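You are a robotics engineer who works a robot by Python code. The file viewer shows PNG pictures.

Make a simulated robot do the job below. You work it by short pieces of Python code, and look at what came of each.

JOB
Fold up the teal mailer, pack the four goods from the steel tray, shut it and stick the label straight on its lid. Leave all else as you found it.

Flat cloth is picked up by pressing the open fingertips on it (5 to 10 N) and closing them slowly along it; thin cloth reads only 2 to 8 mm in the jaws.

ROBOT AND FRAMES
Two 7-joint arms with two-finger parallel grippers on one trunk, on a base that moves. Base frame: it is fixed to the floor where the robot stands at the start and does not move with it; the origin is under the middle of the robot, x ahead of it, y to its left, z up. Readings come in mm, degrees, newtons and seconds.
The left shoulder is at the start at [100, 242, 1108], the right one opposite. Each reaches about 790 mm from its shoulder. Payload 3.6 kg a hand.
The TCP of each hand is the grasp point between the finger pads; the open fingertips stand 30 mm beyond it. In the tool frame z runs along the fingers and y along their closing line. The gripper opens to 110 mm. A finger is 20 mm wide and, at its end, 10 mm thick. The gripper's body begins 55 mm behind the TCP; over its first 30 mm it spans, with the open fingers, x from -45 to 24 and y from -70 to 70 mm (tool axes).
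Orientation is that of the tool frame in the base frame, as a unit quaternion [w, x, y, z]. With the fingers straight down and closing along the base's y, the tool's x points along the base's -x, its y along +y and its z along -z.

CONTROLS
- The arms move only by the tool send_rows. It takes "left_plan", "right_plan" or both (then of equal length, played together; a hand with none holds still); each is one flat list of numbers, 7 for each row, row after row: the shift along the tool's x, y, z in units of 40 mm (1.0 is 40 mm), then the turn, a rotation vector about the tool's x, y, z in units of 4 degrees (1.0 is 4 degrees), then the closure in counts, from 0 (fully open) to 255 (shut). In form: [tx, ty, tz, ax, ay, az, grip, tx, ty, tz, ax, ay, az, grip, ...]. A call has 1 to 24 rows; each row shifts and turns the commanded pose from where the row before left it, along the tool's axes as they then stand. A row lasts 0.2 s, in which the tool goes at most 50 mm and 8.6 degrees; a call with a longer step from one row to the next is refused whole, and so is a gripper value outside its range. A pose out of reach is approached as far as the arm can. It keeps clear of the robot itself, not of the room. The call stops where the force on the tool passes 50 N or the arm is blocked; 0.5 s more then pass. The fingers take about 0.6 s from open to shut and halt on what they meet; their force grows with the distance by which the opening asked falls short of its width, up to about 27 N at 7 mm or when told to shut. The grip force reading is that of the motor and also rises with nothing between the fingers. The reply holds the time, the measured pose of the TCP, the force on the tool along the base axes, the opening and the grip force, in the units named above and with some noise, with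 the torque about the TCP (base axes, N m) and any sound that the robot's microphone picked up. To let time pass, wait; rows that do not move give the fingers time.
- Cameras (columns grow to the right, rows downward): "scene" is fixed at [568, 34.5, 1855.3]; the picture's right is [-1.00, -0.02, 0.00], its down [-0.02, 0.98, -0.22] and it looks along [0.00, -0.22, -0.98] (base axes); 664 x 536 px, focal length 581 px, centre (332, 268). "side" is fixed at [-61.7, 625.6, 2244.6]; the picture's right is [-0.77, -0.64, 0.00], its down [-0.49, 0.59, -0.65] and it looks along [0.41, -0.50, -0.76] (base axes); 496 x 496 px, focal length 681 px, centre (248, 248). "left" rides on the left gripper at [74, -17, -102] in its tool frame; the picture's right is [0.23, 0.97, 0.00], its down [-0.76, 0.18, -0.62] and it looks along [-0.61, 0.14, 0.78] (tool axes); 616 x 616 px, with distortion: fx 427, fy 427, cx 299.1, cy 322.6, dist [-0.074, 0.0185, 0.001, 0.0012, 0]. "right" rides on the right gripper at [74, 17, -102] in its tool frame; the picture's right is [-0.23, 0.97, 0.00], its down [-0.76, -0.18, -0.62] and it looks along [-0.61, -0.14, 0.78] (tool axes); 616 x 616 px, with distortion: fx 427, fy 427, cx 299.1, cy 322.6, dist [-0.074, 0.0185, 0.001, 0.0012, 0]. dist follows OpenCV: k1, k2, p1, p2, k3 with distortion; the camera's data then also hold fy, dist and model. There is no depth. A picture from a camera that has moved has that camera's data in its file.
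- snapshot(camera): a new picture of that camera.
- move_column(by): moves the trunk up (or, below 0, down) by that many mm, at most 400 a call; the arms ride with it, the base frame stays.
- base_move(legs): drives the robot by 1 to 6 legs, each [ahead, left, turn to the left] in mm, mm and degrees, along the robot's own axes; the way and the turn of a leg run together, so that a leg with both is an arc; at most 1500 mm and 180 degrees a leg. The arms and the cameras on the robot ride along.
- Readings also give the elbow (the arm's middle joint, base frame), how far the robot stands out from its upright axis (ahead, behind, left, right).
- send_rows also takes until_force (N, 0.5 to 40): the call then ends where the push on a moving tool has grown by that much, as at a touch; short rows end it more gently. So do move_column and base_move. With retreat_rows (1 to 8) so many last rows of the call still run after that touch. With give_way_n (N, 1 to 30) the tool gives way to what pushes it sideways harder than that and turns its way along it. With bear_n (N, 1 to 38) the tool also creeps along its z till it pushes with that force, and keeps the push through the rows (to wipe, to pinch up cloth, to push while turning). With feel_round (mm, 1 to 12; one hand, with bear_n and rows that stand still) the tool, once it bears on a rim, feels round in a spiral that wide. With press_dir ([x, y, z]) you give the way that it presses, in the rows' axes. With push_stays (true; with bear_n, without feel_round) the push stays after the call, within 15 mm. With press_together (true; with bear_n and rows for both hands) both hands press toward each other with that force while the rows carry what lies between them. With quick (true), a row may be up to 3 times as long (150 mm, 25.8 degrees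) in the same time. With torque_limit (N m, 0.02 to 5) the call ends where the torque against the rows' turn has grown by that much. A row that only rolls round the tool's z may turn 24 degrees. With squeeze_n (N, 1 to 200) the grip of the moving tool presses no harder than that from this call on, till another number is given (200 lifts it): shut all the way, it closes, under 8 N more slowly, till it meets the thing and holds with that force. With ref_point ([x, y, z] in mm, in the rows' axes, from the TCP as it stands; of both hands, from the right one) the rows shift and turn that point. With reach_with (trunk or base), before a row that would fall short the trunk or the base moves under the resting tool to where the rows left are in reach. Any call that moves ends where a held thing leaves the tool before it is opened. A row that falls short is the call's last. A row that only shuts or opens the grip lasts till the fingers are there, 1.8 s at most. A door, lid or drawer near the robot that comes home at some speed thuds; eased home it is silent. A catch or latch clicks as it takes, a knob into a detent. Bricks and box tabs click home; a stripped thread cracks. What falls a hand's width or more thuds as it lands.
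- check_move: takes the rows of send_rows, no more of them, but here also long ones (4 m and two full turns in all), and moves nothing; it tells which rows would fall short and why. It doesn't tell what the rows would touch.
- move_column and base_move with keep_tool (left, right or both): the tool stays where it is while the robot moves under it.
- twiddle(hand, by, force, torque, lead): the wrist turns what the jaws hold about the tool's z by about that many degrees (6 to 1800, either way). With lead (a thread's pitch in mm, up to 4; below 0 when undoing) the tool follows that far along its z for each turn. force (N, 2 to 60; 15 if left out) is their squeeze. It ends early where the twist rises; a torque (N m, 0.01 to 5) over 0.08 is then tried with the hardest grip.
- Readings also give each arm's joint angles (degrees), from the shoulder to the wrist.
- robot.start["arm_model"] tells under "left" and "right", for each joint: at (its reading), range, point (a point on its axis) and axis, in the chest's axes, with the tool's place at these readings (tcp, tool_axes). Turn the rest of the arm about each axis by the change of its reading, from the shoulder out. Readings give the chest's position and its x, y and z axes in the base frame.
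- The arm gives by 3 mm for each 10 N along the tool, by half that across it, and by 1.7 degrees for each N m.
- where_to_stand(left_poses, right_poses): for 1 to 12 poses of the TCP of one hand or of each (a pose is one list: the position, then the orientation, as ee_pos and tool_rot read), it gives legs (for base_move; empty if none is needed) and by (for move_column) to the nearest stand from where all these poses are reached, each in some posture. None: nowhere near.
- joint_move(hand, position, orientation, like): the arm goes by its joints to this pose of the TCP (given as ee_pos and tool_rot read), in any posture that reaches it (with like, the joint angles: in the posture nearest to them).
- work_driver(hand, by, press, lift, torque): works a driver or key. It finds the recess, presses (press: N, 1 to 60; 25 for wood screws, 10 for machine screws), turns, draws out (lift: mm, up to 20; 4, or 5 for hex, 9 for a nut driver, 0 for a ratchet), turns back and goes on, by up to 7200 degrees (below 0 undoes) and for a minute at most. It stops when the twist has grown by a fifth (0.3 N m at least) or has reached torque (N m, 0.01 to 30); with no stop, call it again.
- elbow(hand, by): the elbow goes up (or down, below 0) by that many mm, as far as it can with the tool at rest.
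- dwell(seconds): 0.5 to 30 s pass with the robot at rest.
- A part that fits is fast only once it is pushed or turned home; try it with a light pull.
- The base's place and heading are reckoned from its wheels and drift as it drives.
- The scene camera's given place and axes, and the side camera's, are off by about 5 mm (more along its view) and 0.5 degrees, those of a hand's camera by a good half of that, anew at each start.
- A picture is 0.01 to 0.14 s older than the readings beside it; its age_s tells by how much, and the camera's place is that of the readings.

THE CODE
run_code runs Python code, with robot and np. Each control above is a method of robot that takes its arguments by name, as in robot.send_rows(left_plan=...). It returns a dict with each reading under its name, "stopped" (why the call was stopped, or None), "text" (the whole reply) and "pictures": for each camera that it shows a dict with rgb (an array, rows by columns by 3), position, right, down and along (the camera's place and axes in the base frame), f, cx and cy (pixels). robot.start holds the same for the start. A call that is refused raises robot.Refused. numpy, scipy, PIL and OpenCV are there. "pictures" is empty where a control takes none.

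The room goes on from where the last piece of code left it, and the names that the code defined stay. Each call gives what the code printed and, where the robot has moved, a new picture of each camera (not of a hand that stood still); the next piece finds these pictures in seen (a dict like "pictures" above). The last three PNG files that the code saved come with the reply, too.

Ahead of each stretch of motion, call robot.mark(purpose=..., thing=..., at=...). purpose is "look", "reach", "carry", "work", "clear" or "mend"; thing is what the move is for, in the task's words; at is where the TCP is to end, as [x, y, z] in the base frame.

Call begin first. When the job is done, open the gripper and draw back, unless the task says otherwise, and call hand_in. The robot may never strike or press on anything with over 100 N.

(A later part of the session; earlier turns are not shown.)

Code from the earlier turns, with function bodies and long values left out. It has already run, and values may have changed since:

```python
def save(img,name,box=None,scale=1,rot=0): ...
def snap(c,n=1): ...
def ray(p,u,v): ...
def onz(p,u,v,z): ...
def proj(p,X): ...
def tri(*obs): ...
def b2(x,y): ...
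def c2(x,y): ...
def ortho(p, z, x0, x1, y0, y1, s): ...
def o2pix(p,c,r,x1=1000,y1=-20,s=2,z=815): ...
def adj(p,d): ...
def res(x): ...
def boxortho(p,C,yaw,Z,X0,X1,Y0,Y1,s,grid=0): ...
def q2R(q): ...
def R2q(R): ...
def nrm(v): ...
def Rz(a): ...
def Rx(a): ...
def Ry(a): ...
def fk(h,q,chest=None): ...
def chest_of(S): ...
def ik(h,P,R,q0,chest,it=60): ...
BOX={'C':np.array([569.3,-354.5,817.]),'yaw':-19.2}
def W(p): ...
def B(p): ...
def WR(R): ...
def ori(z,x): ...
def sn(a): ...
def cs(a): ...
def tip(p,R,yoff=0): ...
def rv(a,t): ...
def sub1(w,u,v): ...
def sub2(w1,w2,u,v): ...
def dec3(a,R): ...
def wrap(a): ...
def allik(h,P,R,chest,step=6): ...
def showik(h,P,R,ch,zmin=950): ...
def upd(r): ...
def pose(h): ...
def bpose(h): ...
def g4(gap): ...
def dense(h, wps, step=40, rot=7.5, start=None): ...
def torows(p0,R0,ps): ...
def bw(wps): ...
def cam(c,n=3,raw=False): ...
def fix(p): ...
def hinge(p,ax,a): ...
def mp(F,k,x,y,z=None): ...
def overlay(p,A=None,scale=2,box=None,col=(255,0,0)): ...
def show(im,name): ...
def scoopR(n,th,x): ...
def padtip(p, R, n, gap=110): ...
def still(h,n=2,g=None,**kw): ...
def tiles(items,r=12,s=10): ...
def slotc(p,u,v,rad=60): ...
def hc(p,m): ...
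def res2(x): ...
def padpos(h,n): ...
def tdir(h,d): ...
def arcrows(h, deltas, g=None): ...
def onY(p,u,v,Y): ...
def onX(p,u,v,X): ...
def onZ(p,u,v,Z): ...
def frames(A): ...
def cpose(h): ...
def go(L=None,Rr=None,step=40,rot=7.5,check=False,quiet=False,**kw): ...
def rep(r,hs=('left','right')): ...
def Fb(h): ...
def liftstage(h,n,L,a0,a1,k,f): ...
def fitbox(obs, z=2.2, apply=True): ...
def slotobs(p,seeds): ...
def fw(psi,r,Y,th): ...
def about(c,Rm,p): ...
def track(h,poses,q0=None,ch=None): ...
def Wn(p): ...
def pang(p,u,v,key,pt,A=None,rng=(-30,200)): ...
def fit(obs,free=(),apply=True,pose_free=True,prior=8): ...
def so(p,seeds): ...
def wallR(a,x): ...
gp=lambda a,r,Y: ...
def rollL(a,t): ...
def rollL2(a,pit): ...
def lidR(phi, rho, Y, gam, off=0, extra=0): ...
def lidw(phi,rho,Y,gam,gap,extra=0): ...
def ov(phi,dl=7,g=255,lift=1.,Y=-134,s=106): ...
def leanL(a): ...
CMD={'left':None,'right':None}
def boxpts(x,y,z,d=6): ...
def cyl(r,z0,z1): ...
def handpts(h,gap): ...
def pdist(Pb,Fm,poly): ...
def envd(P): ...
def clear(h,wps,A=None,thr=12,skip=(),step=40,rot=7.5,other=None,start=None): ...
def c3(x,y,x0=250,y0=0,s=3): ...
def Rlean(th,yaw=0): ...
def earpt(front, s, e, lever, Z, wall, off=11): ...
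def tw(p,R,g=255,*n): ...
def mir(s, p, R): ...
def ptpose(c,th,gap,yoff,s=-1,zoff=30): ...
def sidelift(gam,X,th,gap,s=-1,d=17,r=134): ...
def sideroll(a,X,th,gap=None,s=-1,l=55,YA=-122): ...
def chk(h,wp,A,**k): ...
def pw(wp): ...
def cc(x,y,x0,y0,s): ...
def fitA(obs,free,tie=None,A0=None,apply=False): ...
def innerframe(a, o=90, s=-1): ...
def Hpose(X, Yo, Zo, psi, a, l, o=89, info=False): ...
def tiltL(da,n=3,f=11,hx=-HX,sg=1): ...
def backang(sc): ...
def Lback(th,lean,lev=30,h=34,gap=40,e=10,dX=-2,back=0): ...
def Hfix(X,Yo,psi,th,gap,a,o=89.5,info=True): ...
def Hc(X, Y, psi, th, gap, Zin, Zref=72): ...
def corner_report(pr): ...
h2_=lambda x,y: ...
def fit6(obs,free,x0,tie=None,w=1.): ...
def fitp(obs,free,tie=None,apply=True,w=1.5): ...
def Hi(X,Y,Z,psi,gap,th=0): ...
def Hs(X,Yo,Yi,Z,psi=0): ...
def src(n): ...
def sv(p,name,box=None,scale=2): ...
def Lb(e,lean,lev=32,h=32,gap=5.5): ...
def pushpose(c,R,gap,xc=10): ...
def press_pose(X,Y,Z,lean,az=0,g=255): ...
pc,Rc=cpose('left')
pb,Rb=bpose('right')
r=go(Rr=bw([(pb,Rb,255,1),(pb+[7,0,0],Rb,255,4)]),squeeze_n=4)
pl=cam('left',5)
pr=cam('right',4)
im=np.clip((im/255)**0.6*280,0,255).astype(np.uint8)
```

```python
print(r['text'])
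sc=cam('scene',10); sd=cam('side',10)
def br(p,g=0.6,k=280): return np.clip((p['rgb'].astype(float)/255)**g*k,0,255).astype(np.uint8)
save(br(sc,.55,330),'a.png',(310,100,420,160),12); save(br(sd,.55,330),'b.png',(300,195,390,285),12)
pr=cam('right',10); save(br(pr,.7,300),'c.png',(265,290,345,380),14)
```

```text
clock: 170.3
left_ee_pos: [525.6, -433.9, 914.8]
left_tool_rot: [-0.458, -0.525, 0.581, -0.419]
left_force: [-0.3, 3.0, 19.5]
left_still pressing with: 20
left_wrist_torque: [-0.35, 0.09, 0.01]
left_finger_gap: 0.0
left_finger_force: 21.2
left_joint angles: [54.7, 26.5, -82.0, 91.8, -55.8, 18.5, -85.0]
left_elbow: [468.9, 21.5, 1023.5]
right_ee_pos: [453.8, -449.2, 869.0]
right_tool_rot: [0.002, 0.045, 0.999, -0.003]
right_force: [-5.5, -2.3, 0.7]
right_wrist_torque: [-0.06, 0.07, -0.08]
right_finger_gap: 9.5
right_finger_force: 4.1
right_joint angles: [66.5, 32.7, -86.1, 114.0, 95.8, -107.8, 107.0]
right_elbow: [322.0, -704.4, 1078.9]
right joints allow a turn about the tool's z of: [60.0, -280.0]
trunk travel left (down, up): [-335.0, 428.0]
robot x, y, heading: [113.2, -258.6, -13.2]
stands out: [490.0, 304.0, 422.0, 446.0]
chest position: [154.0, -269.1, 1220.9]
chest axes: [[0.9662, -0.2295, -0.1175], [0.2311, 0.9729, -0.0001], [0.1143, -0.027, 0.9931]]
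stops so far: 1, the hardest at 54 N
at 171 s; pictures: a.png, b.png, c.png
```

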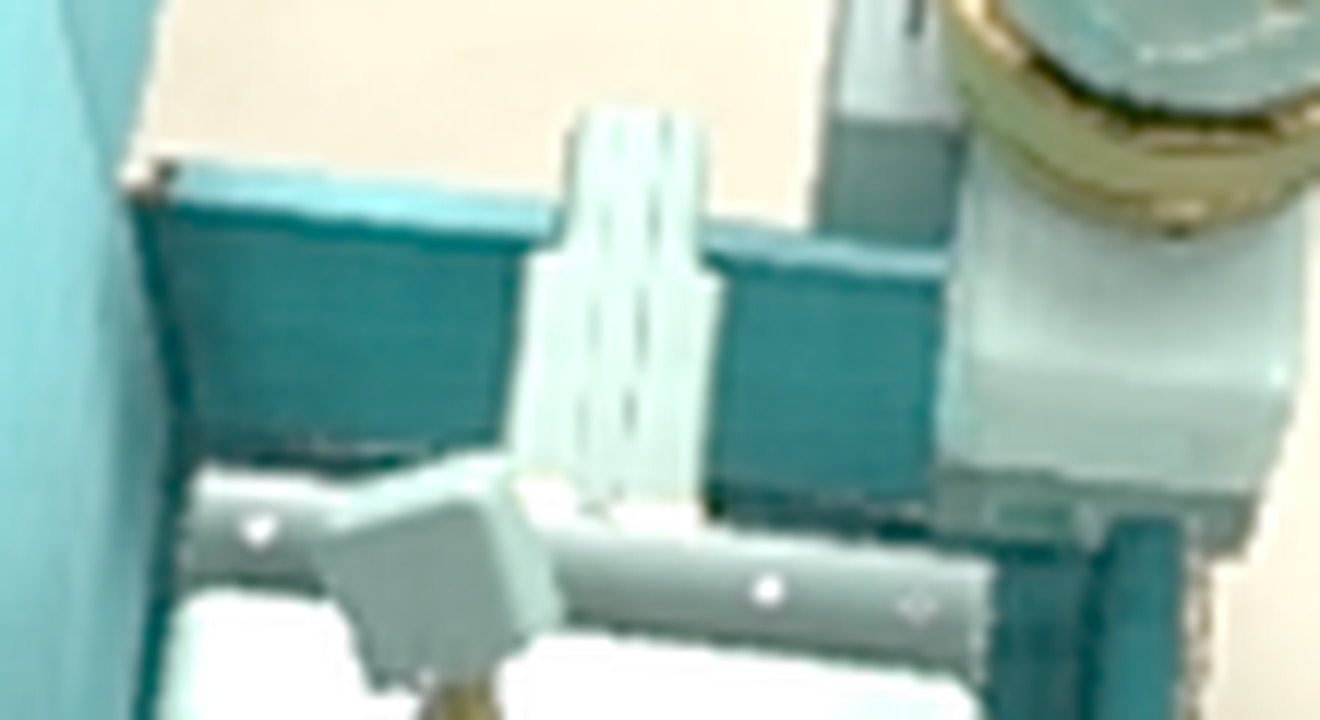

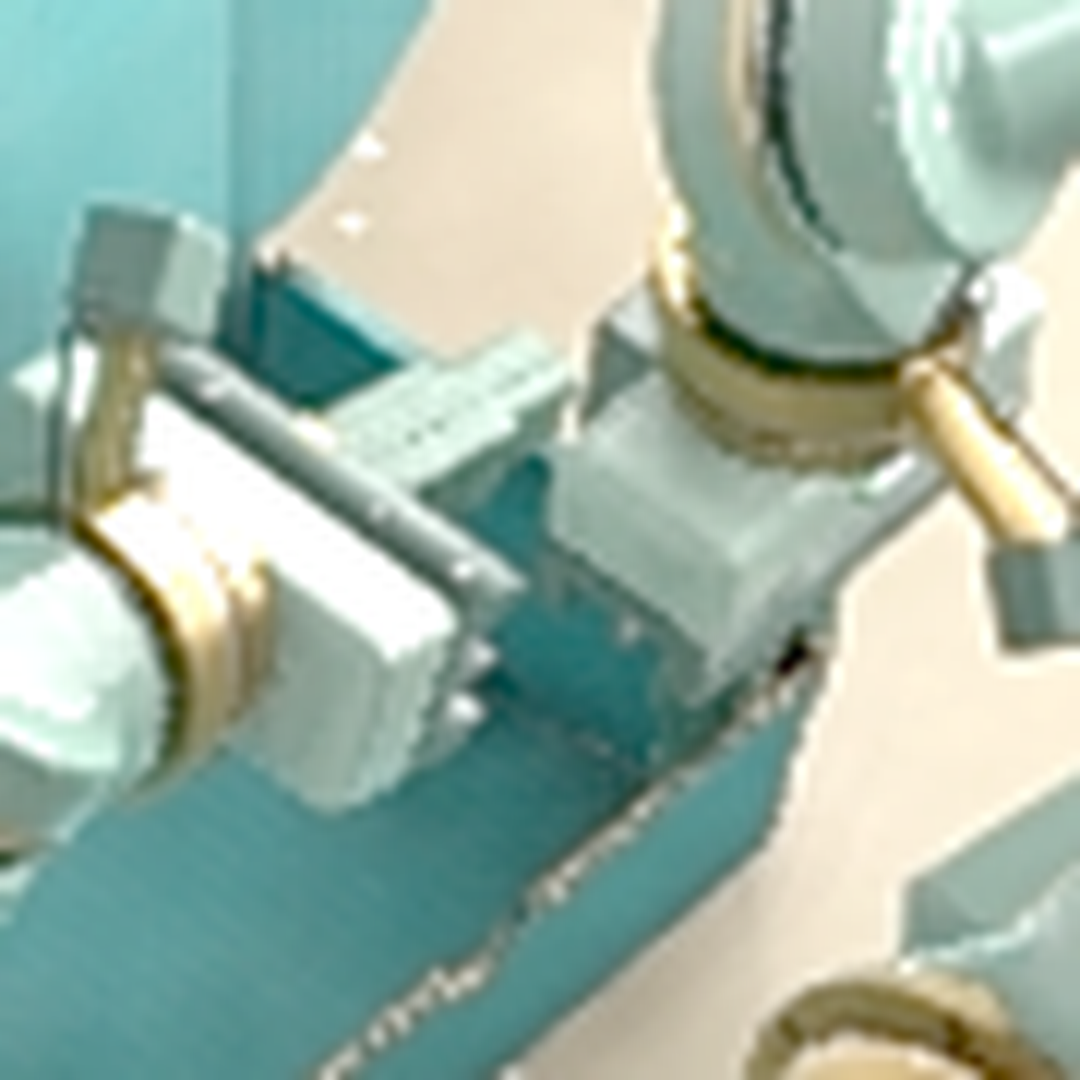

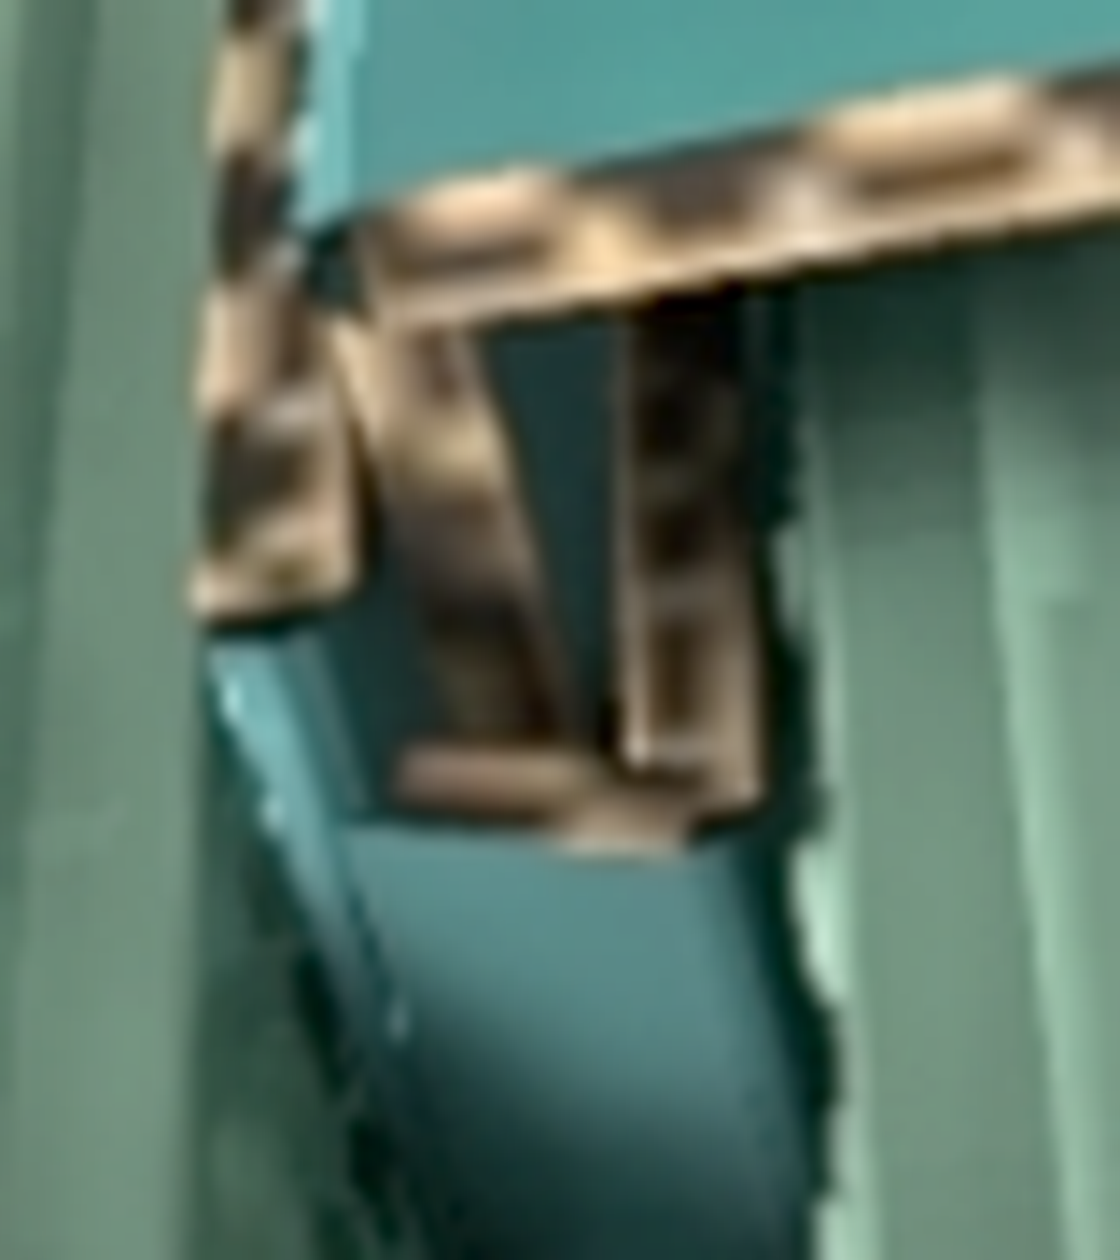

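```python
def spine_slope(p,a,b):
    A_=onX(p,*a,-73); B_=onX(p,*b,-73); print('spine',A_.round(1),B_.round(1),'slope %.1f'%np.degrees(np.arctan2(B_[2]-A_[2],B_[1]-A_[1])))
spine_slope(pr,cc(360,820,265,290,14),cc(690,850,265,290,14))
robot.mark(purpose='work',thing='mailer right side wall',at=list(map(float,pose('left')[0]+[0,0,-2])))
r=still('left',6,bear_n=32,press_dir=tdir('left',[0,0,-1]),push_stays=True); CMD['left']=None
rep(r,('right',))
pr=cam('right',10); save(br(pr,.7,300),'c.png',(265,290,345,380),14)
pl=cam('left',5); save(br(pl),'a.png',(60,220,460,440),3.5)
```

```text
spine [ -73.  -116.5   75.6] [ -73.  -110.9   77.6] slope 19.9
t 172.4 stopped: None
left Btcp [  5.3 -90.4  92.2] tip [   5.4 -119.6   85.7] z [ 0.   -0.98 -0.22] x [-0.01 -0.22  0.98] F [ 1.2  2.7 31.1] M [-0.59  0.01  0.05] gap 0.0 20.6 q [ 53  26 -80  91 -56  20 -87]
  > stops so far: 1, the hardest at 54 N
t 172.4 stopped: None
right Btcp [ -63.4 -114.3   49.7] tip [ -63.1 -114.3   19.7] z [ 0.01 -0.   -1.  ] x [-1.   -0.01 -0.01] F [-3.7 -3.3  0.1] M [ 0.07 -0.1  -0.07] gap 9.6 4.1 q [  66   33  -86  114   95 -108  107]
  > stops so far: 1, the hardest at 54 N
at 172 s; pictures: scene, side, c.png, a.png
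```

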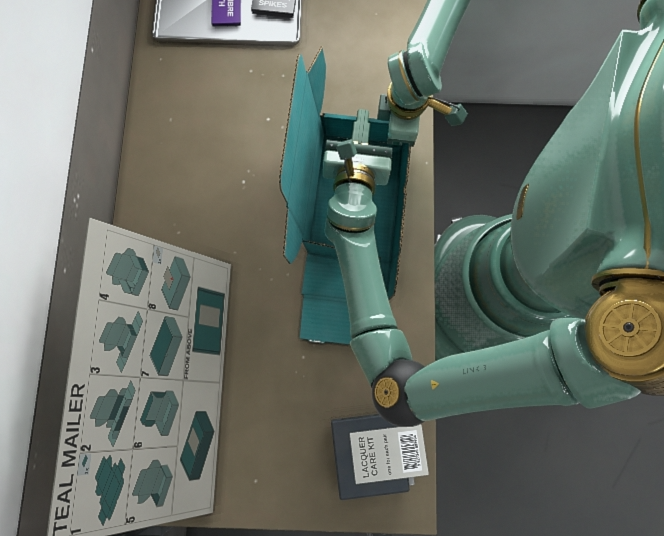

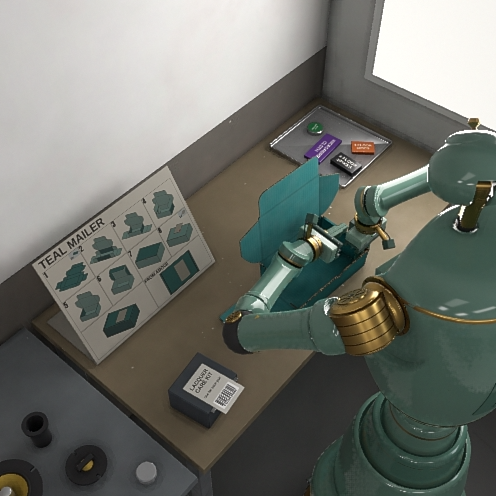

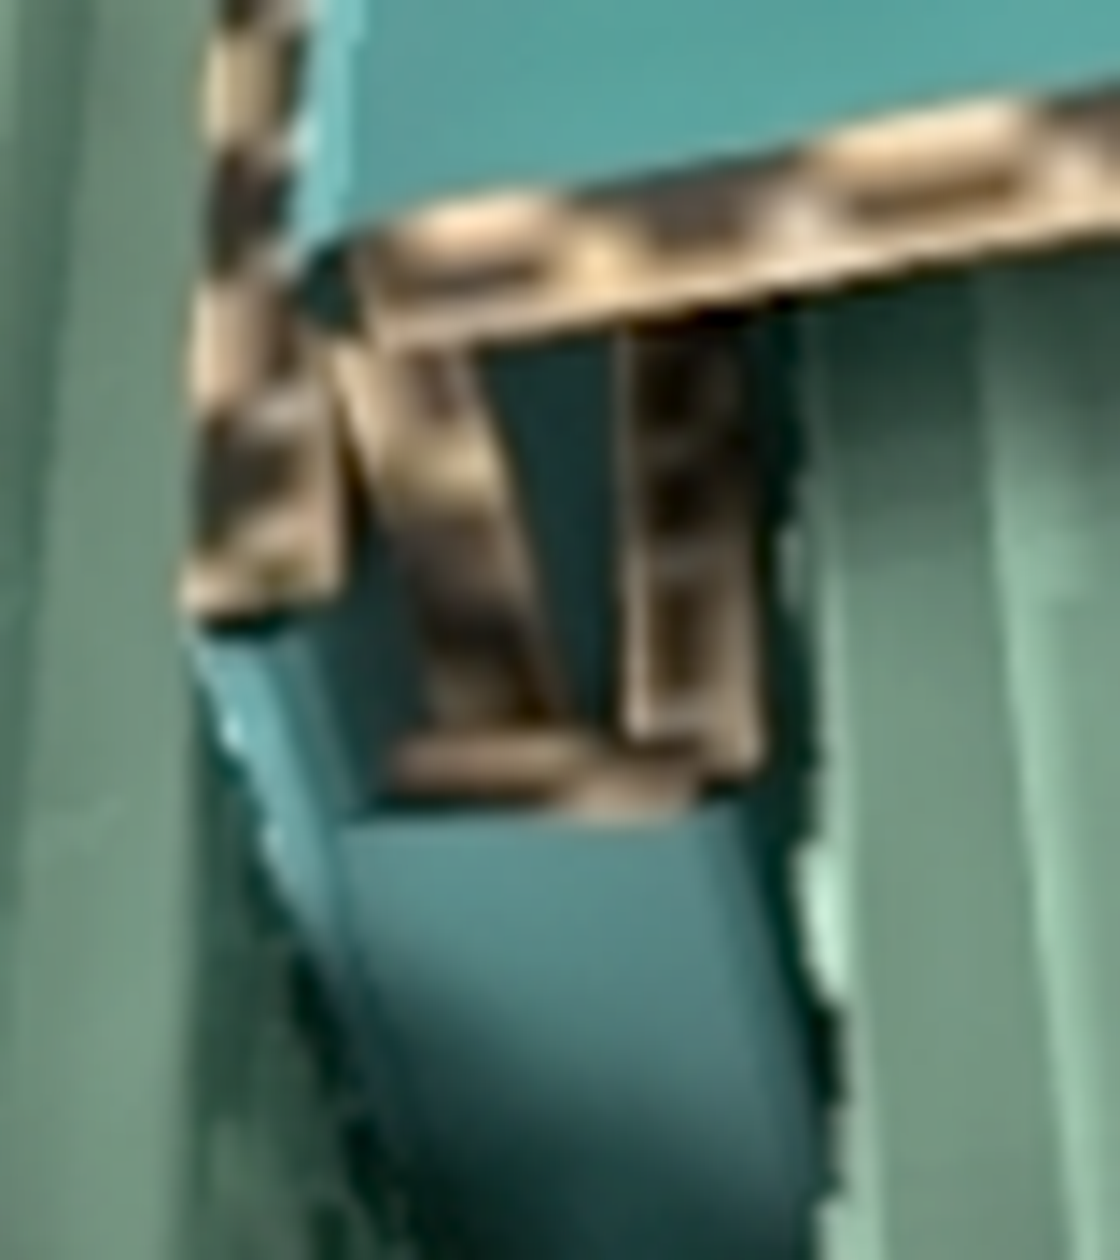

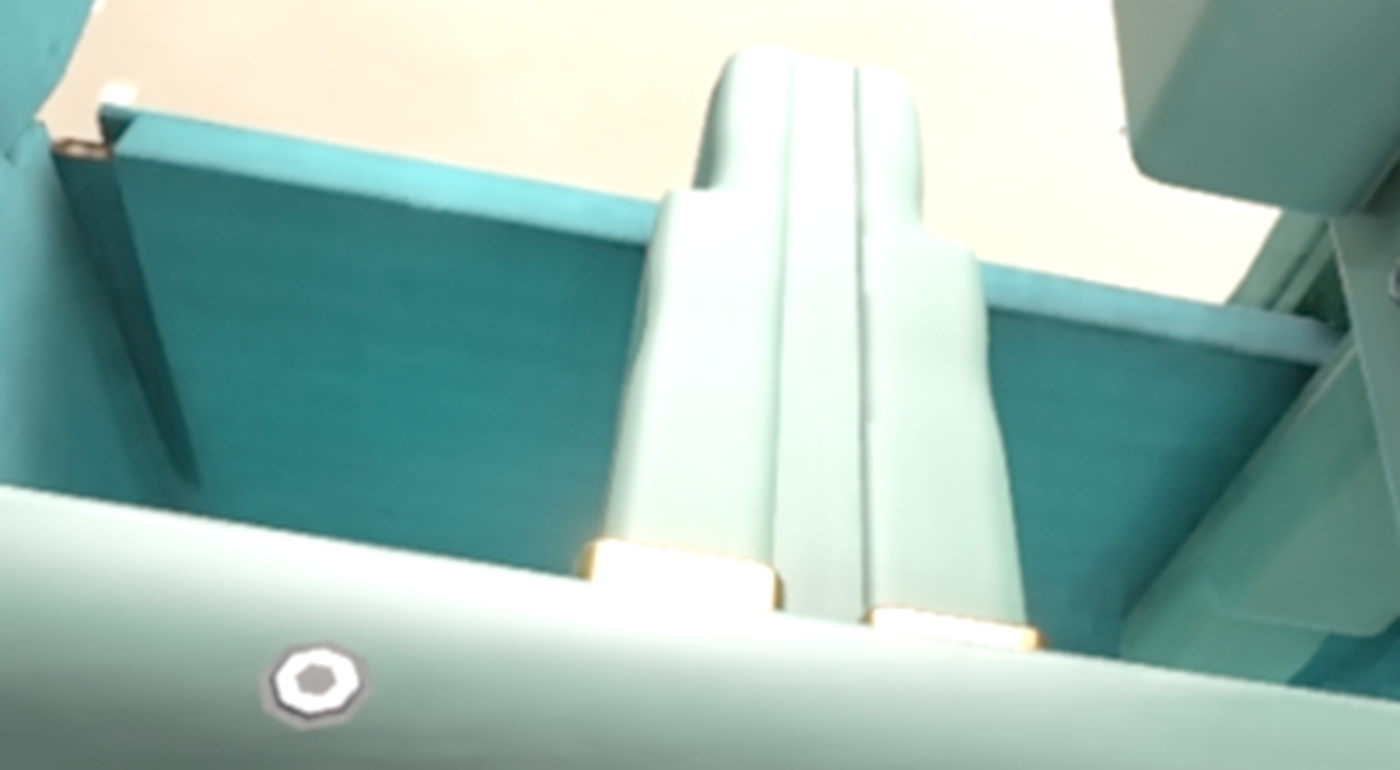

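```python
CMD['right']=None
r=still('right',4,squeeze_n=200)
rep(r,('left',))
pr=cam('right',10); save(br(pr,.7,300),'c.png',(265,290,345,380),14)
pl=cam('left',5); save(br(pl),'a.png',(60,220,460,440),3.5)
sc=cam('scene',10); save(br(sc,.55,330),'b.png',(310,100,420,160),12)
```

```text
t 173.3 stopped: None
right Btcp [ -63.4 -114.5   49.7] tip [ -63.  -114.4   19.7] z [ 0.01  0.   -1.  ] x [-1.   -0.01 -0.01] F [-2.7 -1.7 -1.1] M [-0.11 -0.27 -0.01] gap 9.0 27.4 q [  66   33  -86  114   95 -108  107]
  > stops so far: 1, the hardest at 54 N
t 173.3 stopped: None
left Btcp [  5.3 -90.6  92.3] tip [   5.4 -119.9   85.8] z [ 0.   -0.98 -0.22] x [-0.01 -0.22  0.98] F [ 0.9  1.4 30.4] M [-0.64 -0.    0.  ] gap 0.0 21.4 q [ 53  26 -80  91 -56  20 -87]
  > stops so far: 1, the hardest at 54 N
at 173 s; pictures: scene, side, c.png, a.png, b.png
```

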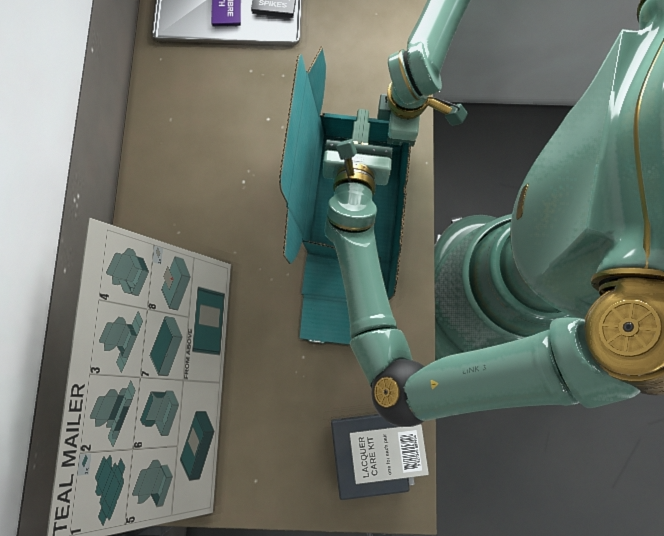

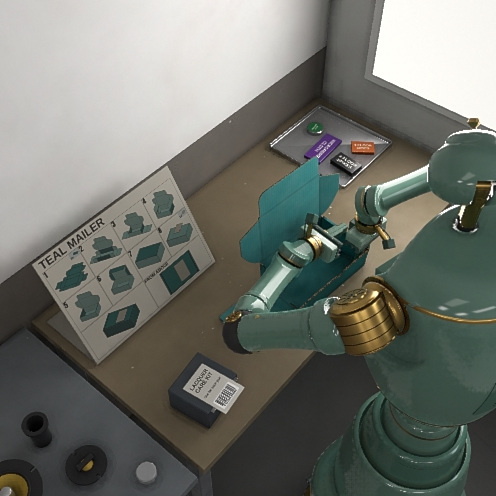

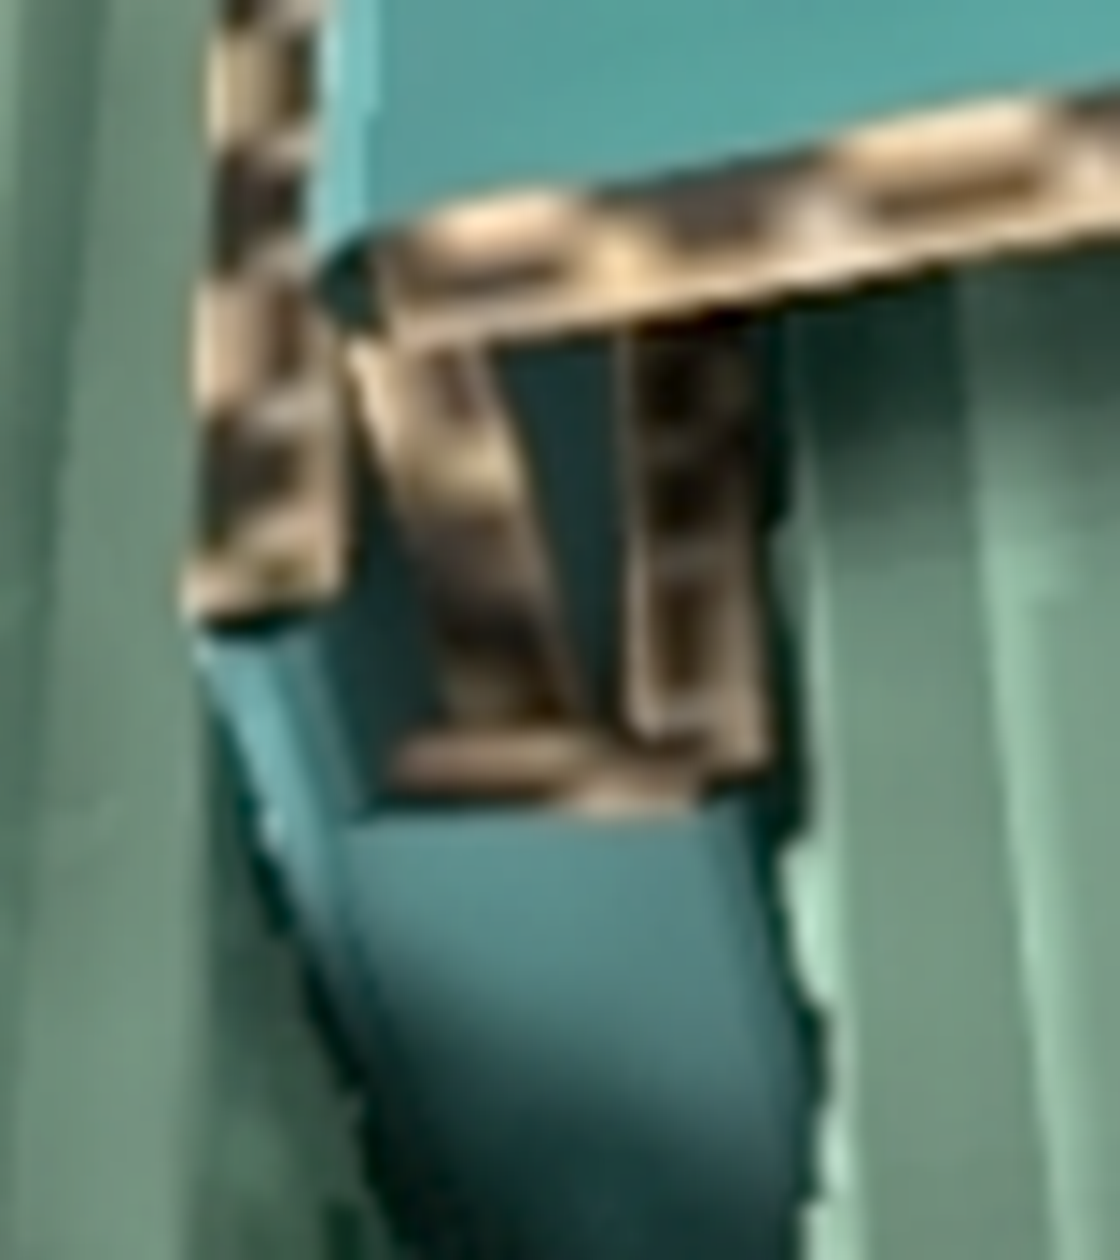

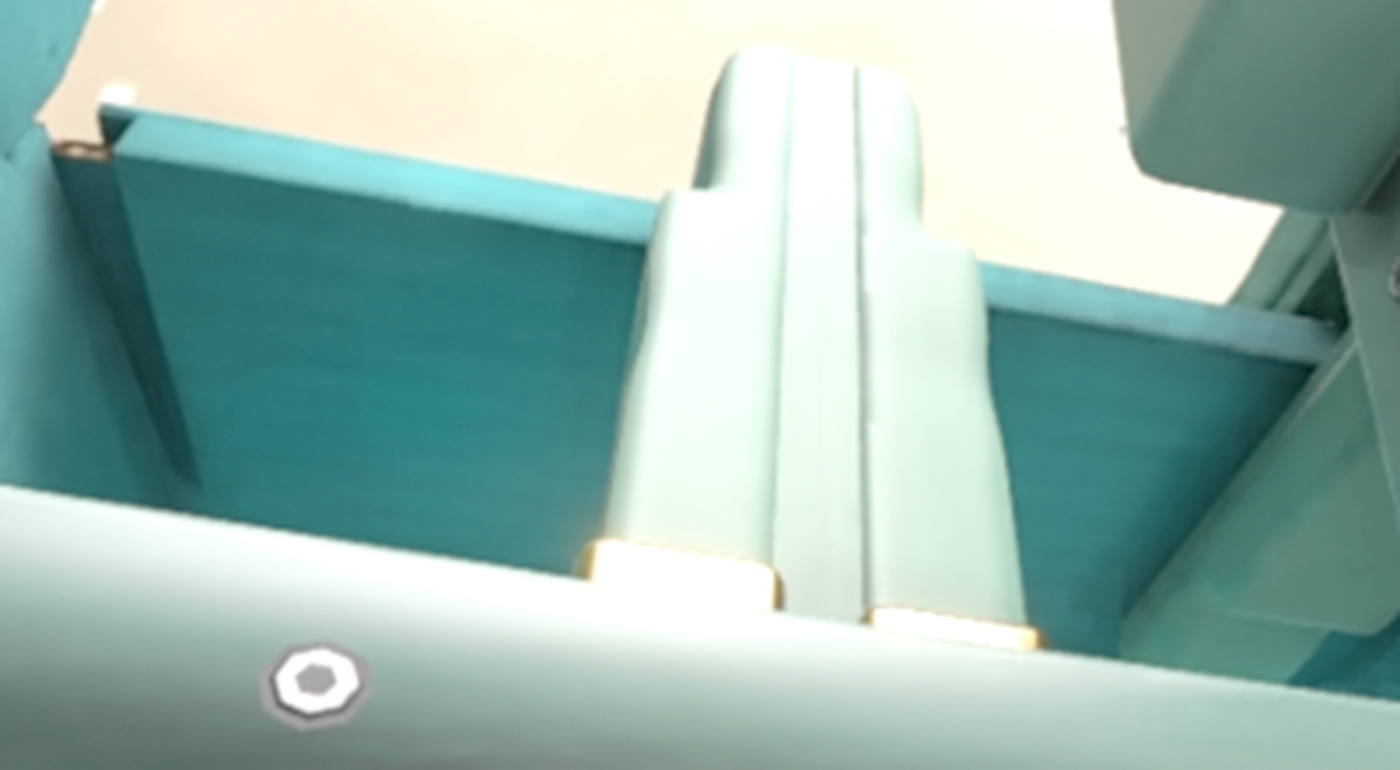

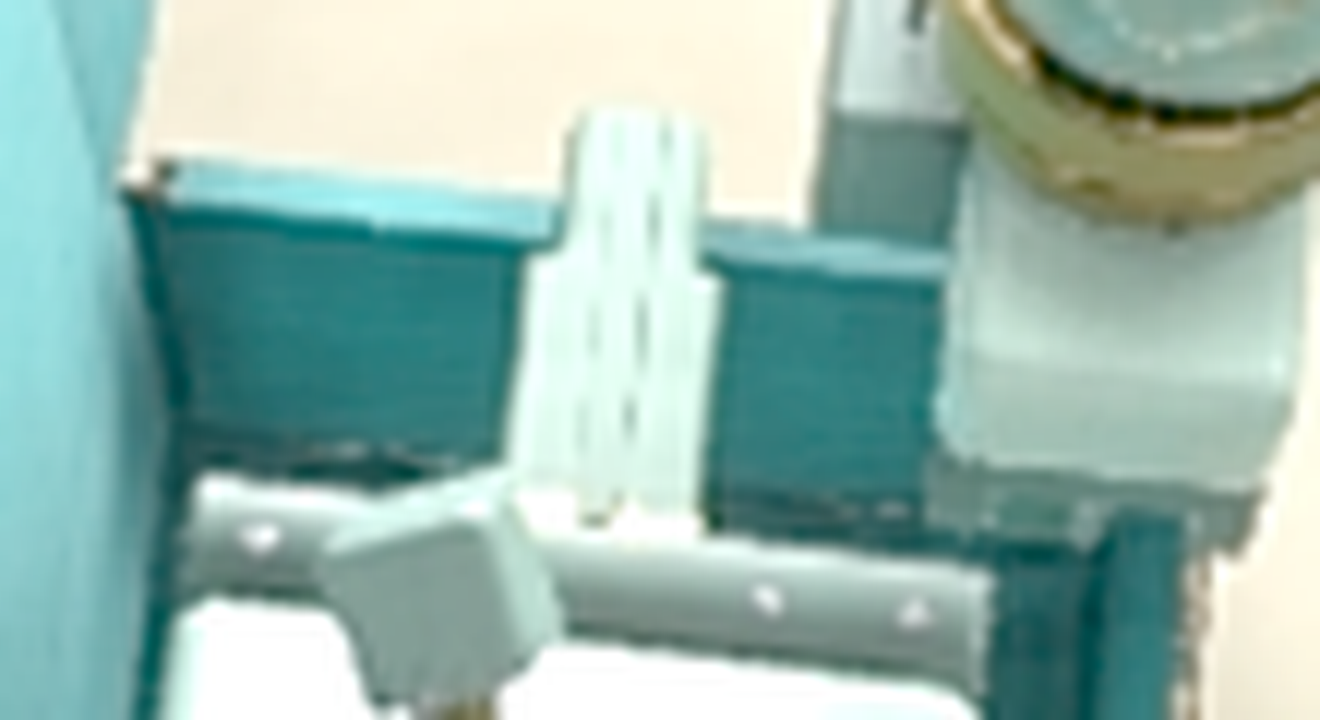

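```python
pl0=pl
r=still('right',3,g=g4(18))
rep(r,('left',))
pr=cam('right',10); save(br(pr,.7,300),'c.png',(255,280,355,390),11)
pl=cam('left',5); save(np.vstack([br(pl0)[220:440,60:460],br(pl)[220:440,60:460]]),'a.png',None,3)
sc=cam('scene',10); save(br(sc,.55,330),'b.png',(310,100,420,160),12)
```

```text
t 175.1 stopped: None
right Btcp [ -60.  -113.2   47.4] tip [ -59.6 -113.2   17.4] z [ 0.01  0.   -1.  ] x [-1.   -0.01 -0.01] F [ 0.4 -0.6  0.4] M [-0.    0.01  0.03] gap 17.8 0.1 q [  66   33  -86  114   96 -108  106]
  > heard: click, click
  > stops so far: 1, the hardest at 54 N
t 175.1 stopped: None
left Btcp [  5.3 -90.7  92. ] tip [   5.4 -120.1   85.6] z [ 0.   -0.98 -0.21] x [-0.01 -0.21  0.98] F [ 0.4  0.4 32.2] M [-0.69  0.    0.01] gap 0.0 21.1 q [ 53  26 -80  91 -56  20 -88]
  > heard: click, click
  > stops so far: 1, the hardest at 54 N
at 175 s; pictures: scene, right, side, c.png, a.png, b.png
```

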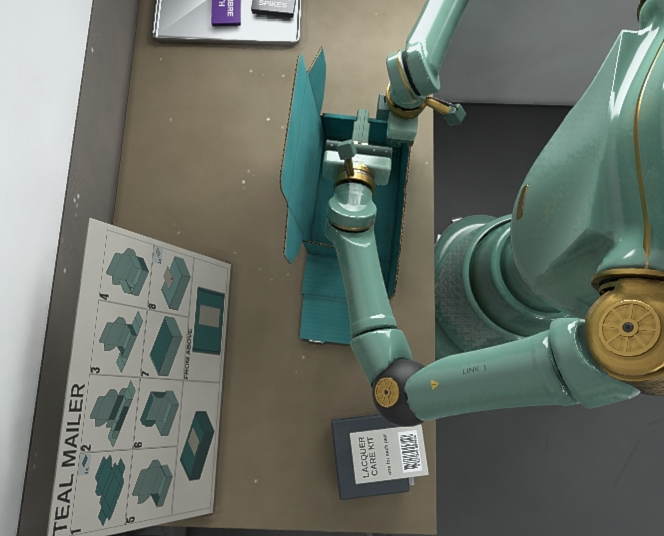

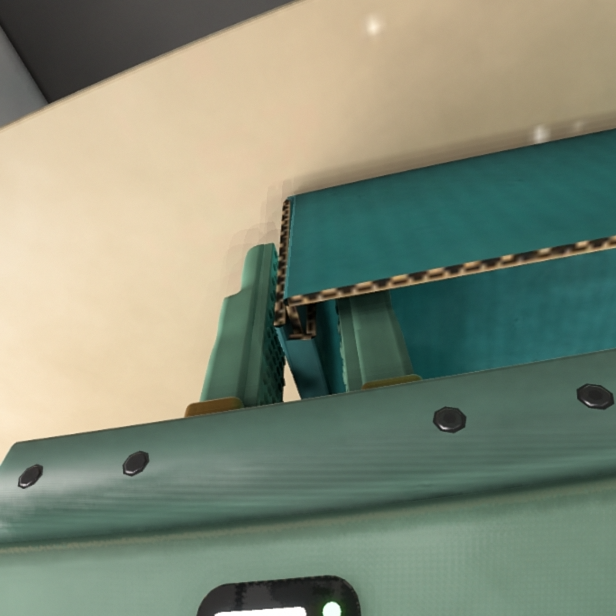

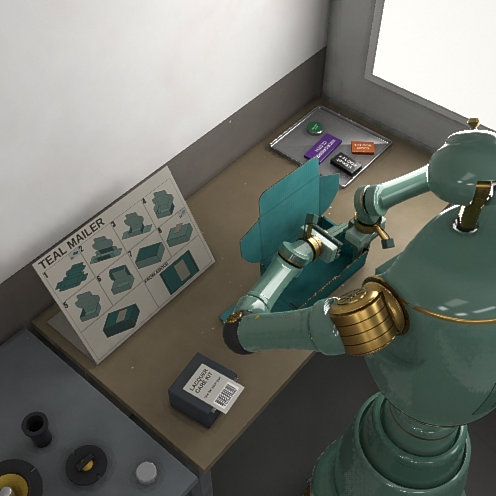

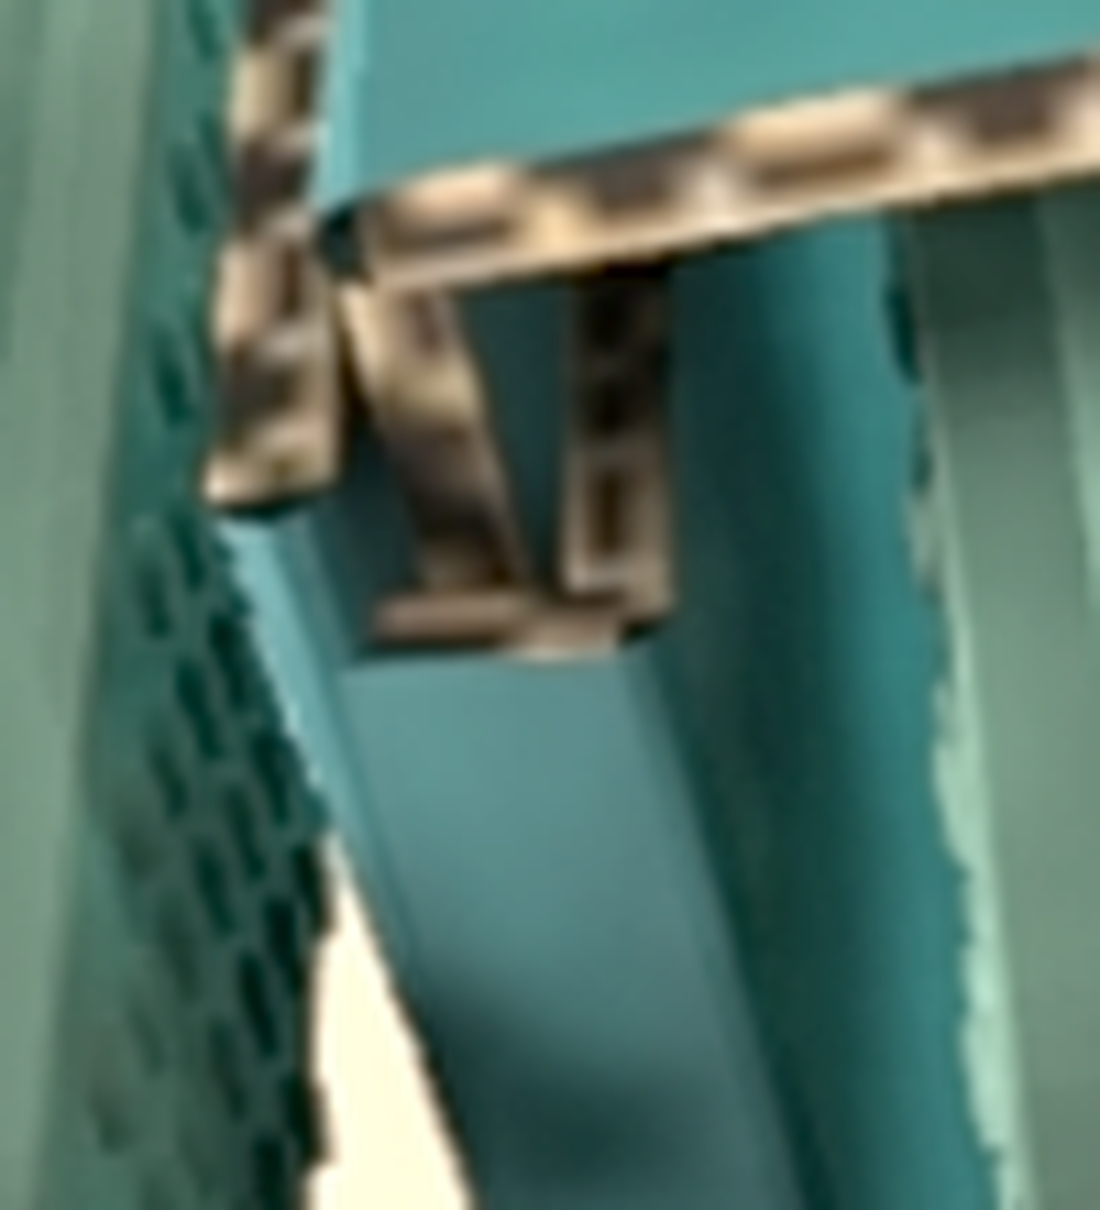

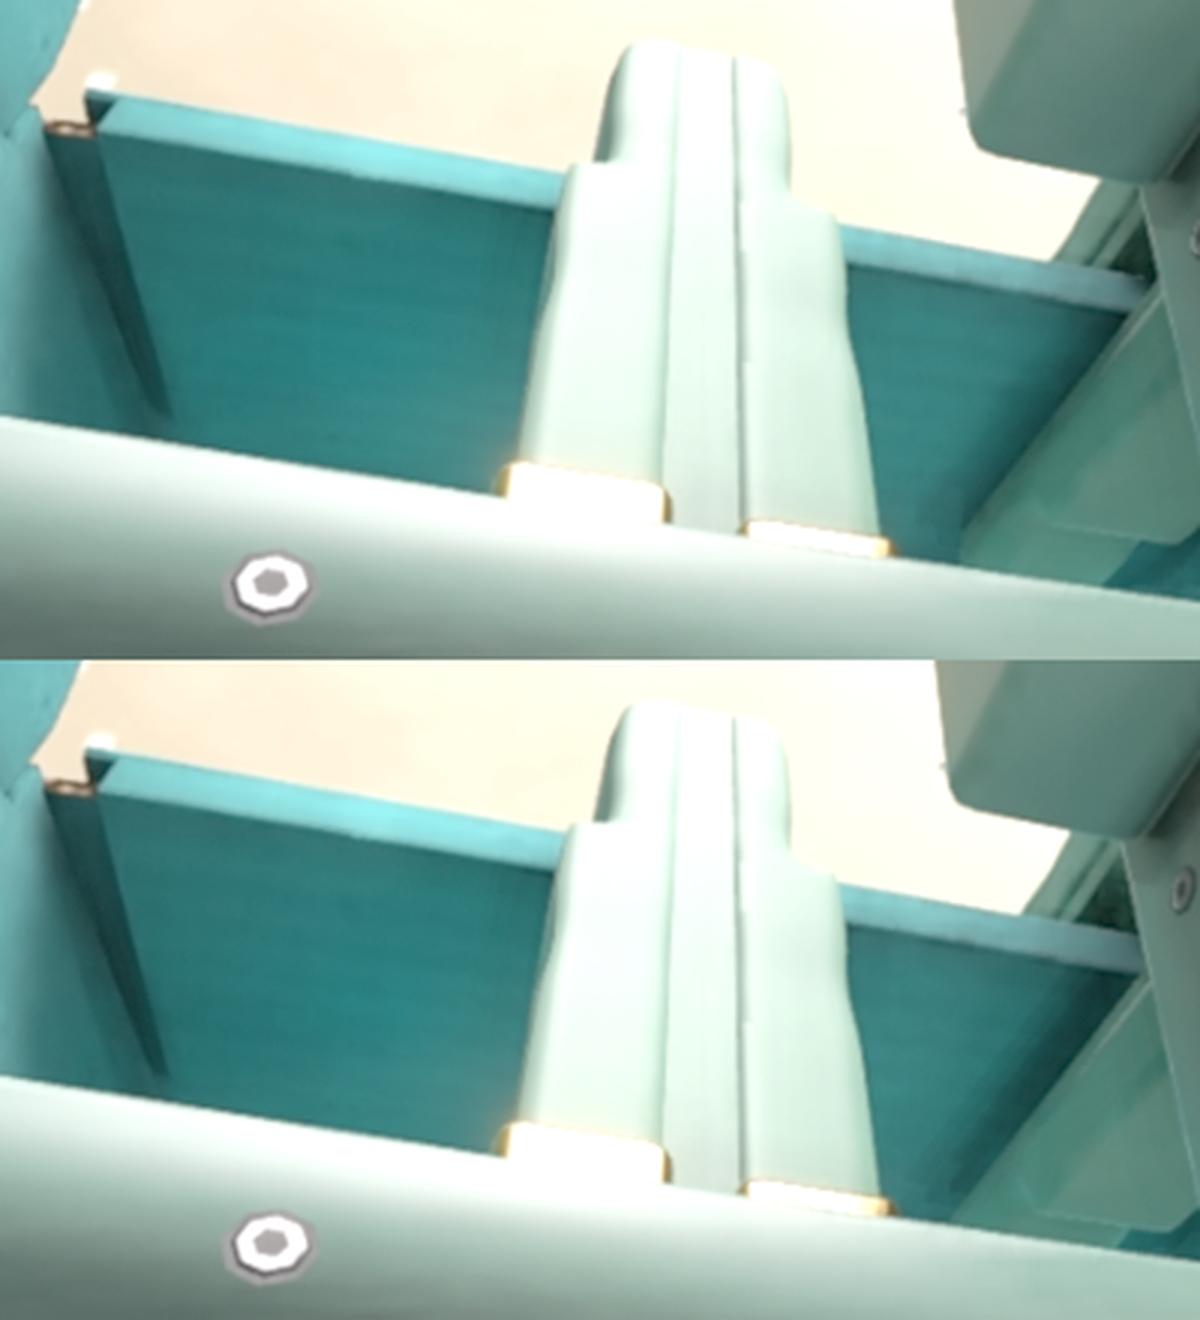

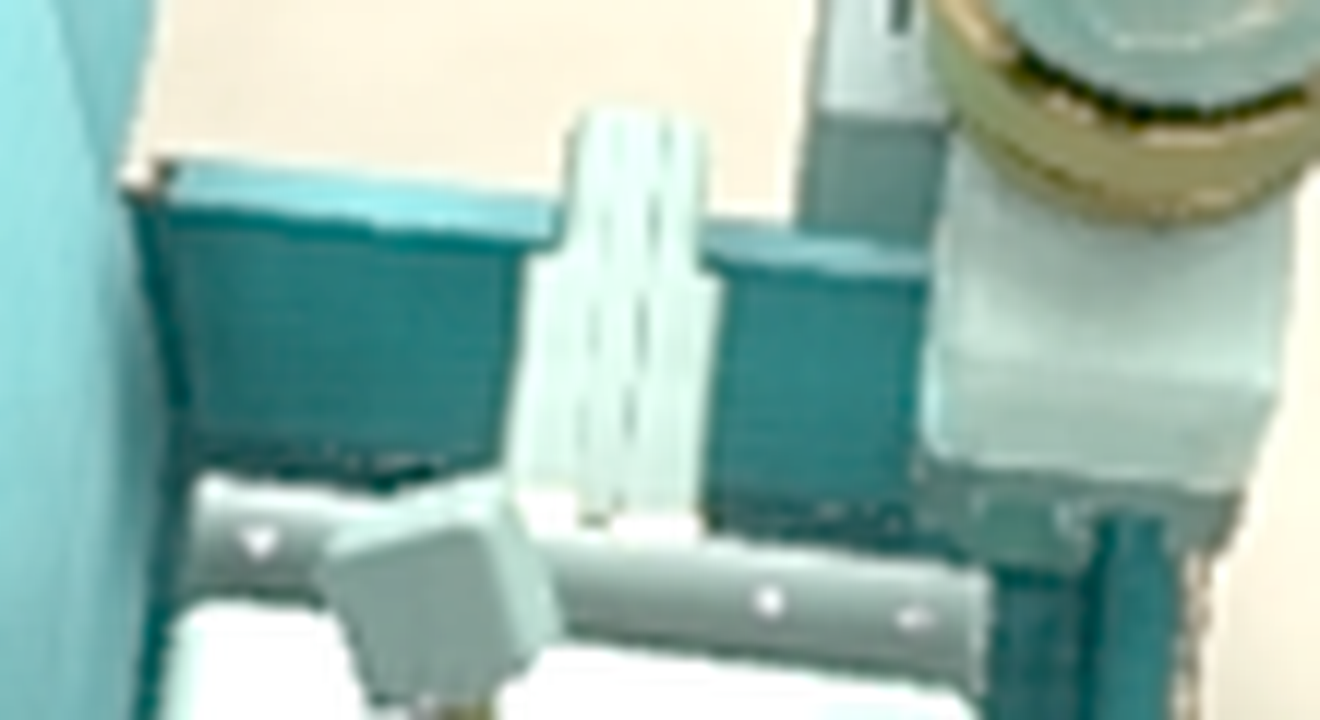

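```python
pl0=pl; pr0=pr
CMD['left']=None
pb,Rb=bpose('left')
robot.mark(purpose='clear',thing='mailer right side wall',at=list(map(float,W(pb+[-3,24,14]))))
r=go(L=bw([(pb+[0,0,5],Rb,255,2),(pb+[-3,24,14],Rb,255,1)]))
pr=cam('right',10); save(br(pr,.7,300),'c.png',(255,280,355,390),11)
pl=cam('left',5); save(br(pl),'a.png',(60,180,460,440),3.5)
sc=cam('scene',5); show(overlay(sc,scale=4,box=(260,30,470,380)),'b.png')
```

```text
t 176.1 stopped: None
left Btcp [  2.5 -68.5  91.7] tip [  2.6 -97.6  84.5] z [ 0.   -0.97 -0.24] x [-0.   -0.24  0.97] F [-0.5 -0.1  1.2] M [-0.1   0.   -0.02] gap 0.0 21.5 q [ 54  31 -82  96 -56  19 -85]
  > stops so far: 1, the hardest at 54 N
at 176 s; pictures: scene, left, side, c.png, a.png, b.png
```

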